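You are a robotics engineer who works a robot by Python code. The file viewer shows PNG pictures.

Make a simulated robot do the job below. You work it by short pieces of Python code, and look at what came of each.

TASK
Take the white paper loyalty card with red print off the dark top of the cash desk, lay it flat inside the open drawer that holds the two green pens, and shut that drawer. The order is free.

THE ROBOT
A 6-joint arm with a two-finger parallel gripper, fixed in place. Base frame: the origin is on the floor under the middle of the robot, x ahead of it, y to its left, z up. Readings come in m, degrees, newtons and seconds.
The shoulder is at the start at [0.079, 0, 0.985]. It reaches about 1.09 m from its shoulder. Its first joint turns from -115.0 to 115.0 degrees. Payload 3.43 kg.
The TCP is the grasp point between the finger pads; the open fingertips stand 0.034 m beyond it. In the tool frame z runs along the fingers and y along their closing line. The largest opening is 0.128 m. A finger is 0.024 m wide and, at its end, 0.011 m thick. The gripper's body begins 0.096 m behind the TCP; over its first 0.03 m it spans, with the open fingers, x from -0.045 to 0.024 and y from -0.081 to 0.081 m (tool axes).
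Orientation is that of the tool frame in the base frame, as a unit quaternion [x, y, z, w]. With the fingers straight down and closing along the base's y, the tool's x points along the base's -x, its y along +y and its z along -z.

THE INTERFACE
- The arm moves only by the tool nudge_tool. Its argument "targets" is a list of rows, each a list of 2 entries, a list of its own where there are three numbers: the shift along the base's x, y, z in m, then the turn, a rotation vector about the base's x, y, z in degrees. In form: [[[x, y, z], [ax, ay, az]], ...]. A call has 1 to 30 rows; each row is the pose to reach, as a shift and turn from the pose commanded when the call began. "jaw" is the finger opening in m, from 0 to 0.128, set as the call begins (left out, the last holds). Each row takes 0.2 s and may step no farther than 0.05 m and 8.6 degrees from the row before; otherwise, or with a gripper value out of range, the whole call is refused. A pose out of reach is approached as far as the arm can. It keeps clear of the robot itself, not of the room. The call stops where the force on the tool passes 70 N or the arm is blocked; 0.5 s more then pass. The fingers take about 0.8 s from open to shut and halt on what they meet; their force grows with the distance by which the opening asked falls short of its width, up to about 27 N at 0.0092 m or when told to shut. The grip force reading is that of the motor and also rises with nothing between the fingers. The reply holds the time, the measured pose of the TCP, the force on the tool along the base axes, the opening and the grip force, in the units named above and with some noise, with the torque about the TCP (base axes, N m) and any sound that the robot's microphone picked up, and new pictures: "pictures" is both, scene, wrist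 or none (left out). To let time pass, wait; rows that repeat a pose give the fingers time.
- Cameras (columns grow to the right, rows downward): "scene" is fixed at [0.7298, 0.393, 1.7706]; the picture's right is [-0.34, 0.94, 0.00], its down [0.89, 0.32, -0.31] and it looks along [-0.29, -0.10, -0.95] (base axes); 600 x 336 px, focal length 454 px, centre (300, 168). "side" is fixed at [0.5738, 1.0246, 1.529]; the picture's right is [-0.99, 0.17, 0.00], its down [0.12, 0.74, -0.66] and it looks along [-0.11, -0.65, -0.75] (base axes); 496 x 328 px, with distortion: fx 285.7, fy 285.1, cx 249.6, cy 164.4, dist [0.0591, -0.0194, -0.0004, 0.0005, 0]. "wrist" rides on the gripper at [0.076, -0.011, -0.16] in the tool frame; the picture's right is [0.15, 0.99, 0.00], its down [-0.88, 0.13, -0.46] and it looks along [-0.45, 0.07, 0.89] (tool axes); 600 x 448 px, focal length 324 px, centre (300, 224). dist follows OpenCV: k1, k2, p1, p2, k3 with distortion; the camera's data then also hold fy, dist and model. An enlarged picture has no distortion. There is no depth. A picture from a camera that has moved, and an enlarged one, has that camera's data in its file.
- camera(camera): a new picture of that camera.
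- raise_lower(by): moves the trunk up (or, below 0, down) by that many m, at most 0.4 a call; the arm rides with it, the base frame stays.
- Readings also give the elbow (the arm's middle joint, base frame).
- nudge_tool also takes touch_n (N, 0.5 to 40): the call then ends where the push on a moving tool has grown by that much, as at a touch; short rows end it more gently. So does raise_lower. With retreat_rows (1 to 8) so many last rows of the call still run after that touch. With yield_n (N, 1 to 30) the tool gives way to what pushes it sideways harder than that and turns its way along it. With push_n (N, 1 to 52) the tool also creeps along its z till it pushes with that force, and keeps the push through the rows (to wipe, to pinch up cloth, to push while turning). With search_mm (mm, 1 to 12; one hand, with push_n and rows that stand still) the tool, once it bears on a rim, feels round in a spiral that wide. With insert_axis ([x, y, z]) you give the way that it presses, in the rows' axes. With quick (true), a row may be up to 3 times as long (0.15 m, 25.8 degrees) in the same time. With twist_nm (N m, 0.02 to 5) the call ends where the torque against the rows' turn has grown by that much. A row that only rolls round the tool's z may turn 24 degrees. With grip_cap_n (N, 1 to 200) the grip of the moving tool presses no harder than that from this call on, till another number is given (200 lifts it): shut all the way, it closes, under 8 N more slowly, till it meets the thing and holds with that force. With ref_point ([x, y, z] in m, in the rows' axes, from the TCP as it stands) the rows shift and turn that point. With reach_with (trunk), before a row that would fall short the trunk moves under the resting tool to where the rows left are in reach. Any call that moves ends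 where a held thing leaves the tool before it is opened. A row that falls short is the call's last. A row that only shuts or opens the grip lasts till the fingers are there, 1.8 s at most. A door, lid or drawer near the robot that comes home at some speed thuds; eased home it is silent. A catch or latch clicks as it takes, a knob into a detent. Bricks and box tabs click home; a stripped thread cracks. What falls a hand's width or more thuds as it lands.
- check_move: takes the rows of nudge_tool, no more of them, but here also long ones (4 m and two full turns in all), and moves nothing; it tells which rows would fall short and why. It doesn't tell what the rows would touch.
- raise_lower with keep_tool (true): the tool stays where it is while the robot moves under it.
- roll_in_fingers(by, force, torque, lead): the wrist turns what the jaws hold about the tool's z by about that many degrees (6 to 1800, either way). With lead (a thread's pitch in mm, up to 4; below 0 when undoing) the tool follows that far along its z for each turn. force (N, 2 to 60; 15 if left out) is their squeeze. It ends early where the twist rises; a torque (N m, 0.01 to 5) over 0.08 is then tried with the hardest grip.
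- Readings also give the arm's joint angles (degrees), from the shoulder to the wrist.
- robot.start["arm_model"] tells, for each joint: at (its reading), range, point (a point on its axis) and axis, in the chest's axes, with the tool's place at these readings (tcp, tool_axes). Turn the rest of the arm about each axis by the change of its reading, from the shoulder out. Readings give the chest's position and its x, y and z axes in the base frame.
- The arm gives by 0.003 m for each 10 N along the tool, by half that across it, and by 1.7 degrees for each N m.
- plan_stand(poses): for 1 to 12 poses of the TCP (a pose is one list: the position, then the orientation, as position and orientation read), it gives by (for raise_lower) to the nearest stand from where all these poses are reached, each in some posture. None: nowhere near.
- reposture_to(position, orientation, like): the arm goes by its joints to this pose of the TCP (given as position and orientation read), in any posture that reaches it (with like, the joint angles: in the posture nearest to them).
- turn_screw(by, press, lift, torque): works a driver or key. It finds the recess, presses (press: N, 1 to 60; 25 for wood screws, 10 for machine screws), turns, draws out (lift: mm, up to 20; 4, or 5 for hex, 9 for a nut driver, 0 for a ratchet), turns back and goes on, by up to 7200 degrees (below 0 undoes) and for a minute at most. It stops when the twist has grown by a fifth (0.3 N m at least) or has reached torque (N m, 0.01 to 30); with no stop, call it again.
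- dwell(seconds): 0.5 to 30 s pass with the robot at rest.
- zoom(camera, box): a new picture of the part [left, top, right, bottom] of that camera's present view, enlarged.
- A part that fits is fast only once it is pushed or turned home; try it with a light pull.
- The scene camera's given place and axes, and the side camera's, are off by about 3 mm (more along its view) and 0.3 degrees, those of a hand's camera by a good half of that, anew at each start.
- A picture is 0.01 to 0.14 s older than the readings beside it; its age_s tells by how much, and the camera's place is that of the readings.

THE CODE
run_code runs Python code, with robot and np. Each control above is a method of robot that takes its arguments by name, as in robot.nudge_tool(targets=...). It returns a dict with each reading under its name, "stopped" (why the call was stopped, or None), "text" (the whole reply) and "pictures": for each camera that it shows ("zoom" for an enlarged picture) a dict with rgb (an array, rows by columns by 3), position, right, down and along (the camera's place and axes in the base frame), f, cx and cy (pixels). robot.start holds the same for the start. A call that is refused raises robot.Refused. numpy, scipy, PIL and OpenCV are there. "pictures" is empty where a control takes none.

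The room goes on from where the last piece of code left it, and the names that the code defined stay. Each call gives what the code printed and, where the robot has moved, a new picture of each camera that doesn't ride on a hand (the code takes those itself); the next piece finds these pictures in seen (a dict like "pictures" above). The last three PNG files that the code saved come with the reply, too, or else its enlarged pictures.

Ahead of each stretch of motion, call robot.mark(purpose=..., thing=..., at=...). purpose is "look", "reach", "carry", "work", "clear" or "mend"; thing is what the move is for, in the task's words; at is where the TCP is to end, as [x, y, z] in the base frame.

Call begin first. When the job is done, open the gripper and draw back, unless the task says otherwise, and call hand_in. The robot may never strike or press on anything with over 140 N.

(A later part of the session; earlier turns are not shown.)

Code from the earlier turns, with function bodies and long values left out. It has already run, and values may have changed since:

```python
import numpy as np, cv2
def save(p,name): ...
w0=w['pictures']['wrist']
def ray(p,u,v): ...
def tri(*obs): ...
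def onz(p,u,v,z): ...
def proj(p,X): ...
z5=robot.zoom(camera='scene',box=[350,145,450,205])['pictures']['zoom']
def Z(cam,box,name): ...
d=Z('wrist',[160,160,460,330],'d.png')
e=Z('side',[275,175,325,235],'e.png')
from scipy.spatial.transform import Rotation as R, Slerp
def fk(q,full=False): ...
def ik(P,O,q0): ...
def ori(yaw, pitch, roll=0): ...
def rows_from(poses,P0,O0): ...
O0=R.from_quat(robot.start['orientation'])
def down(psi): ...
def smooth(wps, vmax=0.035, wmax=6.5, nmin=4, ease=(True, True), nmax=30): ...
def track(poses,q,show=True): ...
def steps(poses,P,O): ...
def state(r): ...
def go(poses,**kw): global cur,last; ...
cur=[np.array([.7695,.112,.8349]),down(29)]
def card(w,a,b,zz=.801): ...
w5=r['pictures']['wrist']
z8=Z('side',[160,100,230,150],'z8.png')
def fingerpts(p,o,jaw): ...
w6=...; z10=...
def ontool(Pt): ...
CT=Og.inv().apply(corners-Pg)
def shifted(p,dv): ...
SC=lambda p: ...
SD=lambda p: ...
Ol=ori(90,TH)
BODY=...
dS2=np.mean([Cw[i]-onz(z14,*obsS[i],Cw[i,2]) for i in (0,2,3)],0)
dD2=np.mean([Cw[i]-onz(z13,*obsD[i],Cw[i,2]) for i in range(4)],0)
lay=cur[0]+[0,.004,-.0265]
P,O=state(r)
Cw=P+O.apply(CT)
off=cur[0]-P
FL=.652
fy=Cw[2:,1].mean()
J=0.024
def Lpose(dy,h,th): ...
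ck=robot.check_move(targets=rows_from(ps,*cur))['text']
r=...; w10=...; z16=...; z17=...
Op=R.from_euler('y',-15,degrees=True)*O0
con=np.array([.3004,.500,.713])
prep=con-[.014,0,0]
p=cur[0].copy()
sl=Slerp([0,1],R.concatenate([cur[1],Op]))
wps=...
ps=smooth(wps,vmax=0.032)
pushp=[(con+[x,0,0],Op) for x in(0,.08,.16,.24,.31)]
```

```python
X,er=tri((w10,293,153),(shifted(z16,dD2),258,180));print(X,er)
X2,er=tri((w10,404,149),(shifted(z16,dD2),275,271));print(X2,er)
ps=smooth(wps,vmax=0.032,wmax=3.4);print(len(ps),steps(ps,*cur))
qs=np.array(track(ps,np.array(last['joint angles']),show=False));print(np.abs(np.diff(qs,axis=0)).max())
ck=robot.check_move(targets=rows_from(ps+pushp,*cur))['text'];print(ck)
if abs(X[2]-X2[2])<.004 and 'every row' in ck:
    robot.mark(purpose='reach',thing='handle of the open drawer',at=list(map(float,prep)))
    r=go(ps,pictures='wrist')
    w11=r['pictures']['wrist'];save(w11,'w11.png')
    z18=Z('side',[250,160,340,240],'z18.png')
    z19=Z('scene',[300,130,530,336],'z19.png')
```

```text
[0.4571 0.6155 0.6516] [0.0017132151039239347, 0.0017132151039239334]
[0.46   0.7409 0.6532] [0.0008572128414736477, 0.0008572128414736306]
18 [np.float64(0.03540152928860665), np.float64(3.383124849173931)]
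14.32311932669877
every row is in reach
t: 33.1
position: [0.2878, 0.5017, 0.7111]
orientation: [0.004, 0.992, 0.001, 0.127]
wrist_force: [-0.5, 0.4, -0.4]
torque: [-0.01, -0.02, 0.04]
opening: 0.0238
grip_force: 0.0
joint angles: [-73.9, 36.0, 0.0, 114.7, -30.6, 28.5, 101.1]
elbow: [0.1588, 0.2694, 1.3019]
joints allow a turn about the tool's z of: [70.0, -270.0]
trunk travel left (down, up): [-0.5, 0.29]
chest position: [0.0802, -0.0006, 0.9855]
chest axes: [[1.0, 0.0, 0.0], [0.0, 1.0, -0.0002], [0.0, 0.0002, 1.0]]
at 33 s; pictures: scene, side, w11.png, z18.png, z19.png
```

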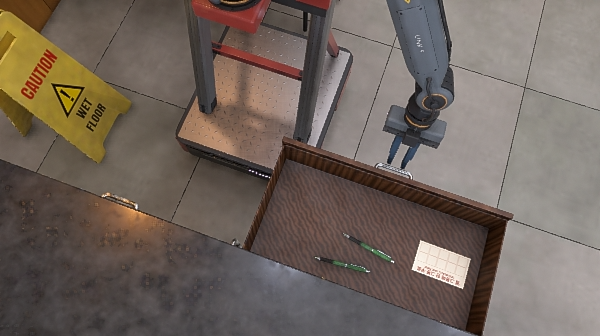

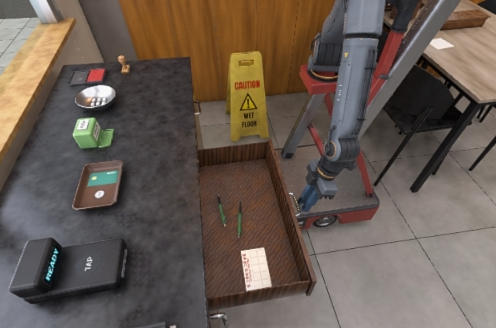

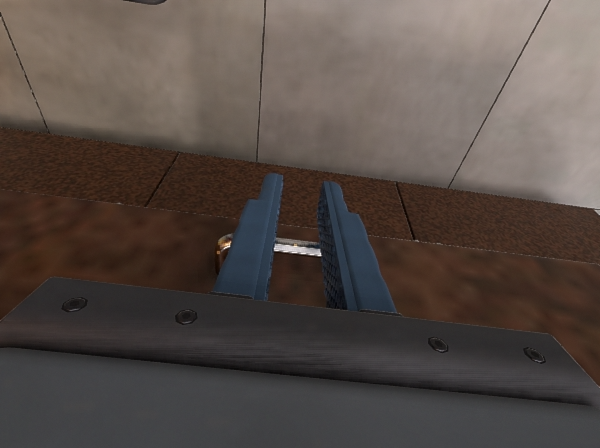

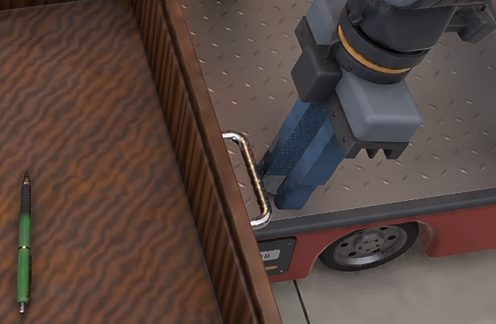

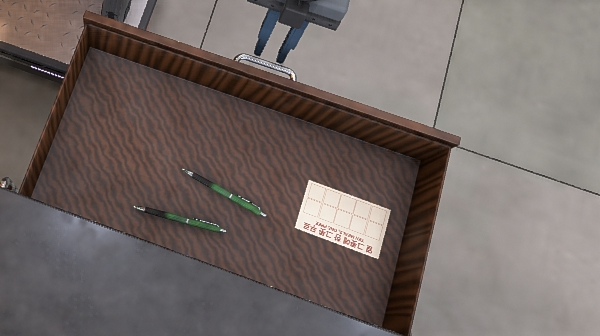

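```python
print('left handle',onz(SC(z10),140,76,.7005),onz(SC(z10),222,105,.7005), onz(d,110,109,.7005),onz(w5,217,12,.7005),onz(z8,274,40,.7005))
print('left handle feet',onz(d,155,159,.7005),onz(w5,199,38,.7005))
print('open handle',onz(shifted(z5,dS2),270,137,.7005))
print('left front top edge',onz(d,441,166,.757),onz(d,473,233,.757))
```

```text
left handle [ 0.6234 -0.1354  0.7005] [ 0.6225 -0.0636  0.7005] [ 0.6211 -0.0884  0.7005] [ 0.6293 -0.0534  0.7005] [ 0.6242 -0.1035  0.7005]
left handle feet [ 0.6565 -0.0535  0.7005] [ 0.6529 -0.0522  0.7005]
open handle [0.3212 0.5004 0.7005]
left front top edge [0.6053 0.1427 0.757 ] [0.6526 0.1785 0.757 ]
at 33 s; pictures: none, as the robot has not moved
```

```python
v=np.array([4,6,7,9,12,16,20,23,24,24,24,24,23,21,18,15,12,9,6],float);s=np.cumsum(v)/v.sum()
p=cur[0].copy();D=.584-p[0]
robot.mark(purpose='work',thing='drawer with the two green pens (push it shut)',at=[.601,.5,.713])
r=go([(p+[D*k,0,0],Op) for k in s],pictures='wrist')
w12=r['pictures']['wrist'];save(w12,'w12.png')
z20=Z('side',[160,140,260,330-2],'z20.png')
```

```text
t: 37.3
position: [0.5846, 0.502, 0.7125]
orientation: [0.003, 0.992, 0.001, 0.126]
wrist_force: [-2.9, -0.7, 0.3]
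torque: [-0.03, 0.06, -0.01]
opening: 0.0239
grip_force: 0.0
joint angles: [-48.5, 49.5, 0.0, 86.1, -18.5, 36.1, 62.9]
elbow: [0.3062, 0.2593, 1.2246]
joints allow a turn about the tool's z of: [110.0, -230.0]
trunk travel left (down, up): [-0.5, 0.29]
chest position: [0.0802, -0.0007, 0.9856]
chest axes: [[1.0, 0.0, 0.0001], [0.0, 1.0, -0.0001], [-0.0001, 0.0001, 1.0]]
at 37 s; pictures: scene, side, w12.png, z20.png
```

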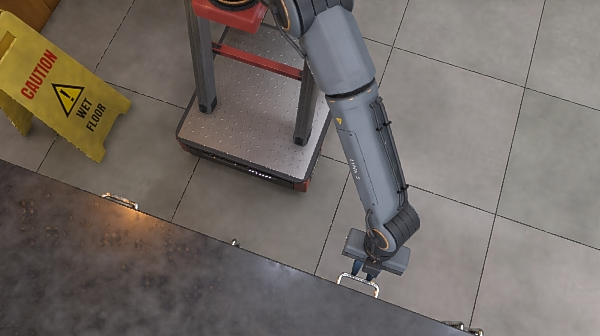

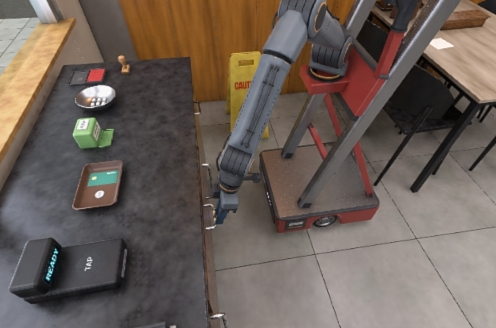

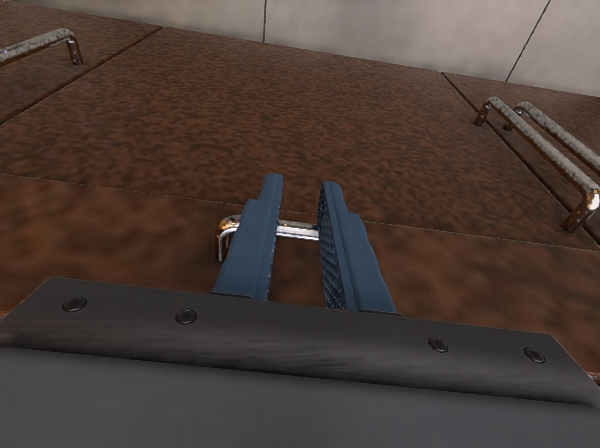

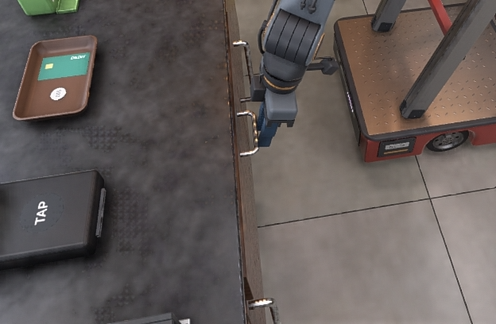

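```python
p=cur[0].copy()
robot.mark(purpose='work',thing='drawer with the two green pens (push it shut)',at=[.602,.5,.713])
r=go([(p+[x,0,0],Op) for x in(.004,.008,.012,.015,.018,.021,.024,.027)],touch_n=8.0,pictures='wrist')
w13=r['pictures']['wrist'];save(w13,'w13.png')
z21=Z('scene',[300,240,420,320],'z21.png')
z22=Z('side',[180,150,250,240],'z22.png')
```

```text
t: 39.2
position: [0.6015, 0.5007, 0.7103]
orientation: [0.002, 0.992, 0.002, 0.126]
wrist_force: [-4.0, 0.5, -0.2]
torque: [0.0, -0.01, 0.03]
opening: 0.024
grip_force: 0.1
joint angles: [-47.4, 50.6, 0.0, 83.8, -17.8, 36.9, 61.1]
elbow: [0.313, 0.2558, 1.223]
joints allow a turn about the tool's z of: [110.0, -230.0]
trunk travel left (down, up): [-0.5, 0.29]
chest position: [0.0802, -0.0007, 0.9855]
chest axes: [[1.0, -0.0003, 0.0001], [0.0003, 1.0, -0.0002], [-0.0001, 0.0002, 1.0]]
heard: thud
stopped in row 7: the force on the tool changed by as much as was asked; the commanded pose now lies on the row's line, as far along as the tool got
at 39 s; pictures: scene, side, w13.png, z21.png, z22.png
```

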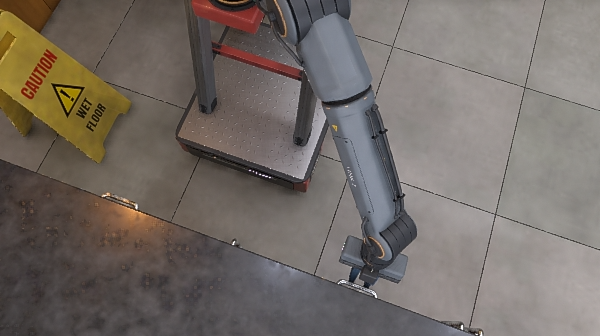

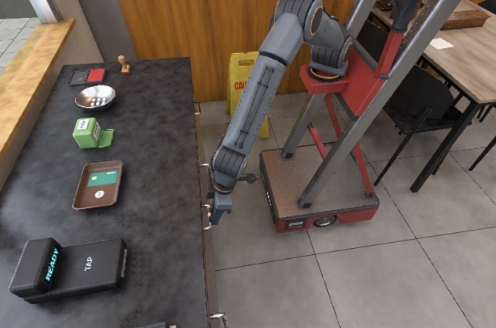

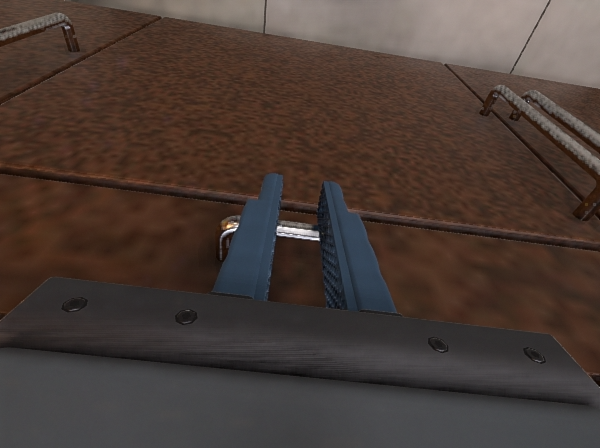

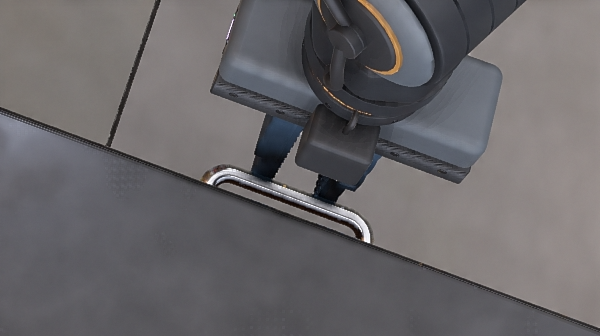

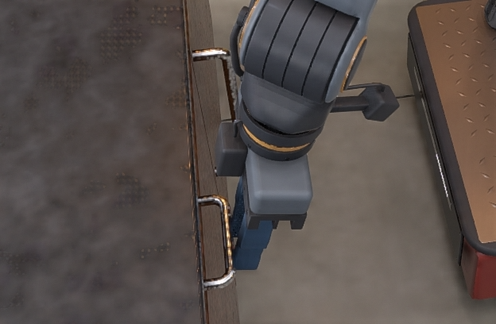

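```python
print('handle now',onz(shifted(z21,dS2),292,194,.7005))
p=cur[0].copy();endp=np.array([.50,.49,.84])
ps=smooth([tuple(cur),(p+[-.035,0,.012],Op),(endp,R.from_euler('y',-8,degrees=True)*O0)],vmax=0.03)
robot.mark(purpose='clear',thing='shut drawer',at=list(map(float,endp)))
r=go(ps,jaw=0.08,pictures='wrist')
w14=r['pictures']['wrist'];save(w14,'w14.png')
z23=Z('scene',[300,240,420,320],'z23.png')
z24=Z('side',[130,80,290,328],'z24.png')
```

```text
handle now [0.6186 0.5005 0.7005]
t: 41.5
position: [0.4992, 0.4896, 0.843]
orientation: [-0.002, 0.997, -0.003, 0.075]
wrist_force: [0.2, 0.3, 1.0]
torque: [0.02, 0.03, -0.02]
opening: 0.0796
grip_force: 0.0
joint angles: [-52.0, 33.3, 0.0, 94.1, -9.3, 48.1, 57.8]
elbow: [0.2436, 0.2105, 1.3144]
joints allow a turn about the tool's z of: [110.0, -230.0]
trunk travel left (down, up): [-0.5, 0.29]
chest position: [0.0802, -0.0007, 0.9855]
chest axes: [[1.0, 0.0, 0.0], [0.0, 1.0, -0.0001], [0.0, 0.0001, 1.0]]
at 41 s; pictures: scene, side, w14.png, z23.png, z24.png
```

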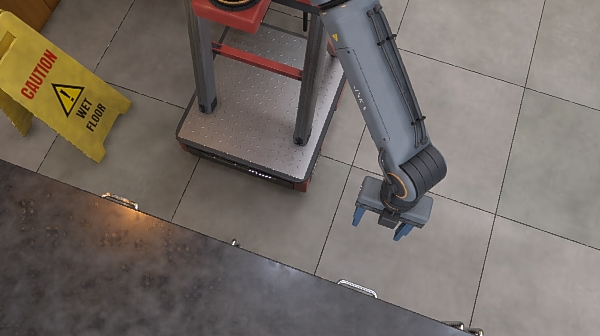

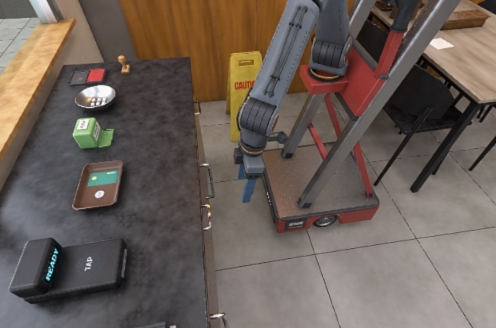

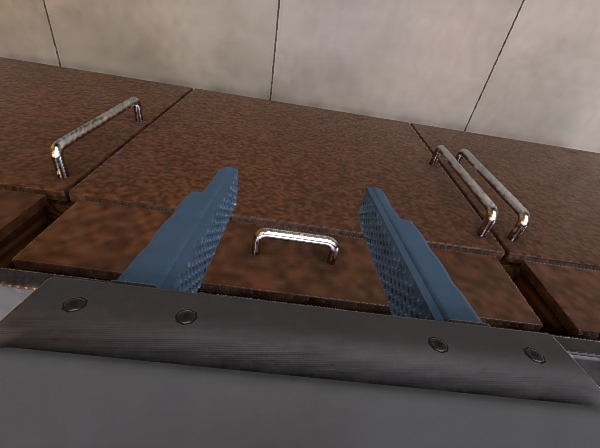

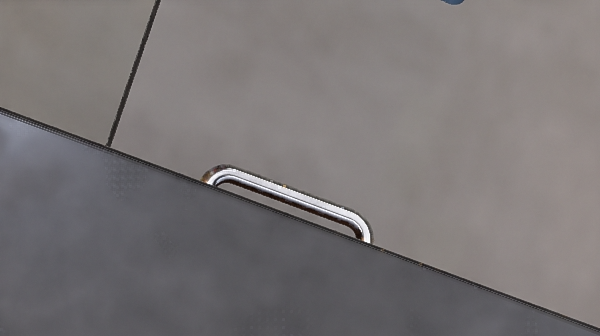

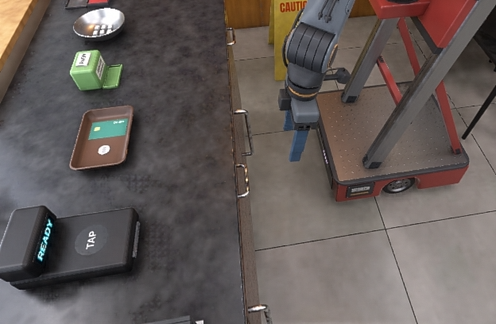

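```python
m1=Z('wrist',[0,160,160,290],'m1.png');m2=Z('wrist',[440,220,600,350],'m2.png')
```

```text
at 41 s; pictures: m1.png, m2.png
```

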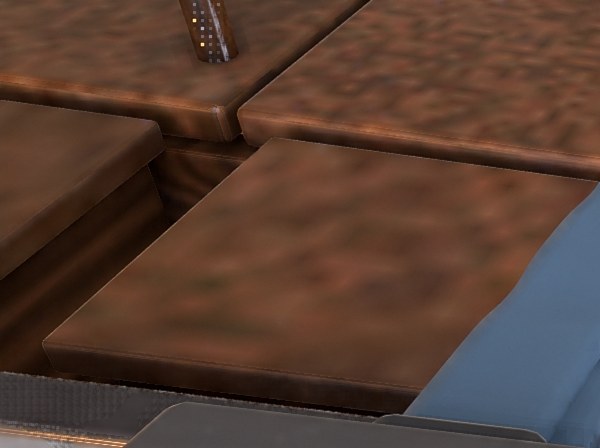

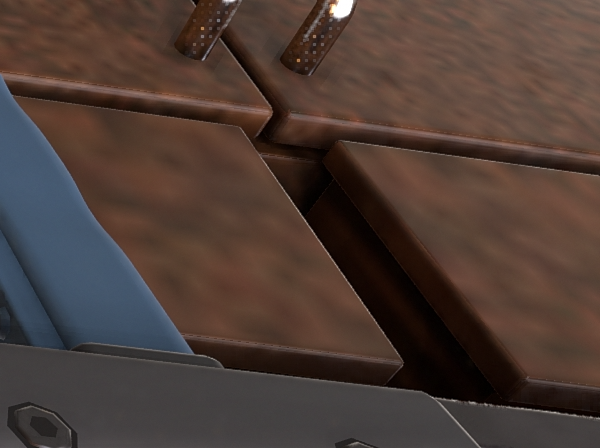

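Request:
hand_in()

```text
Handed in.
```

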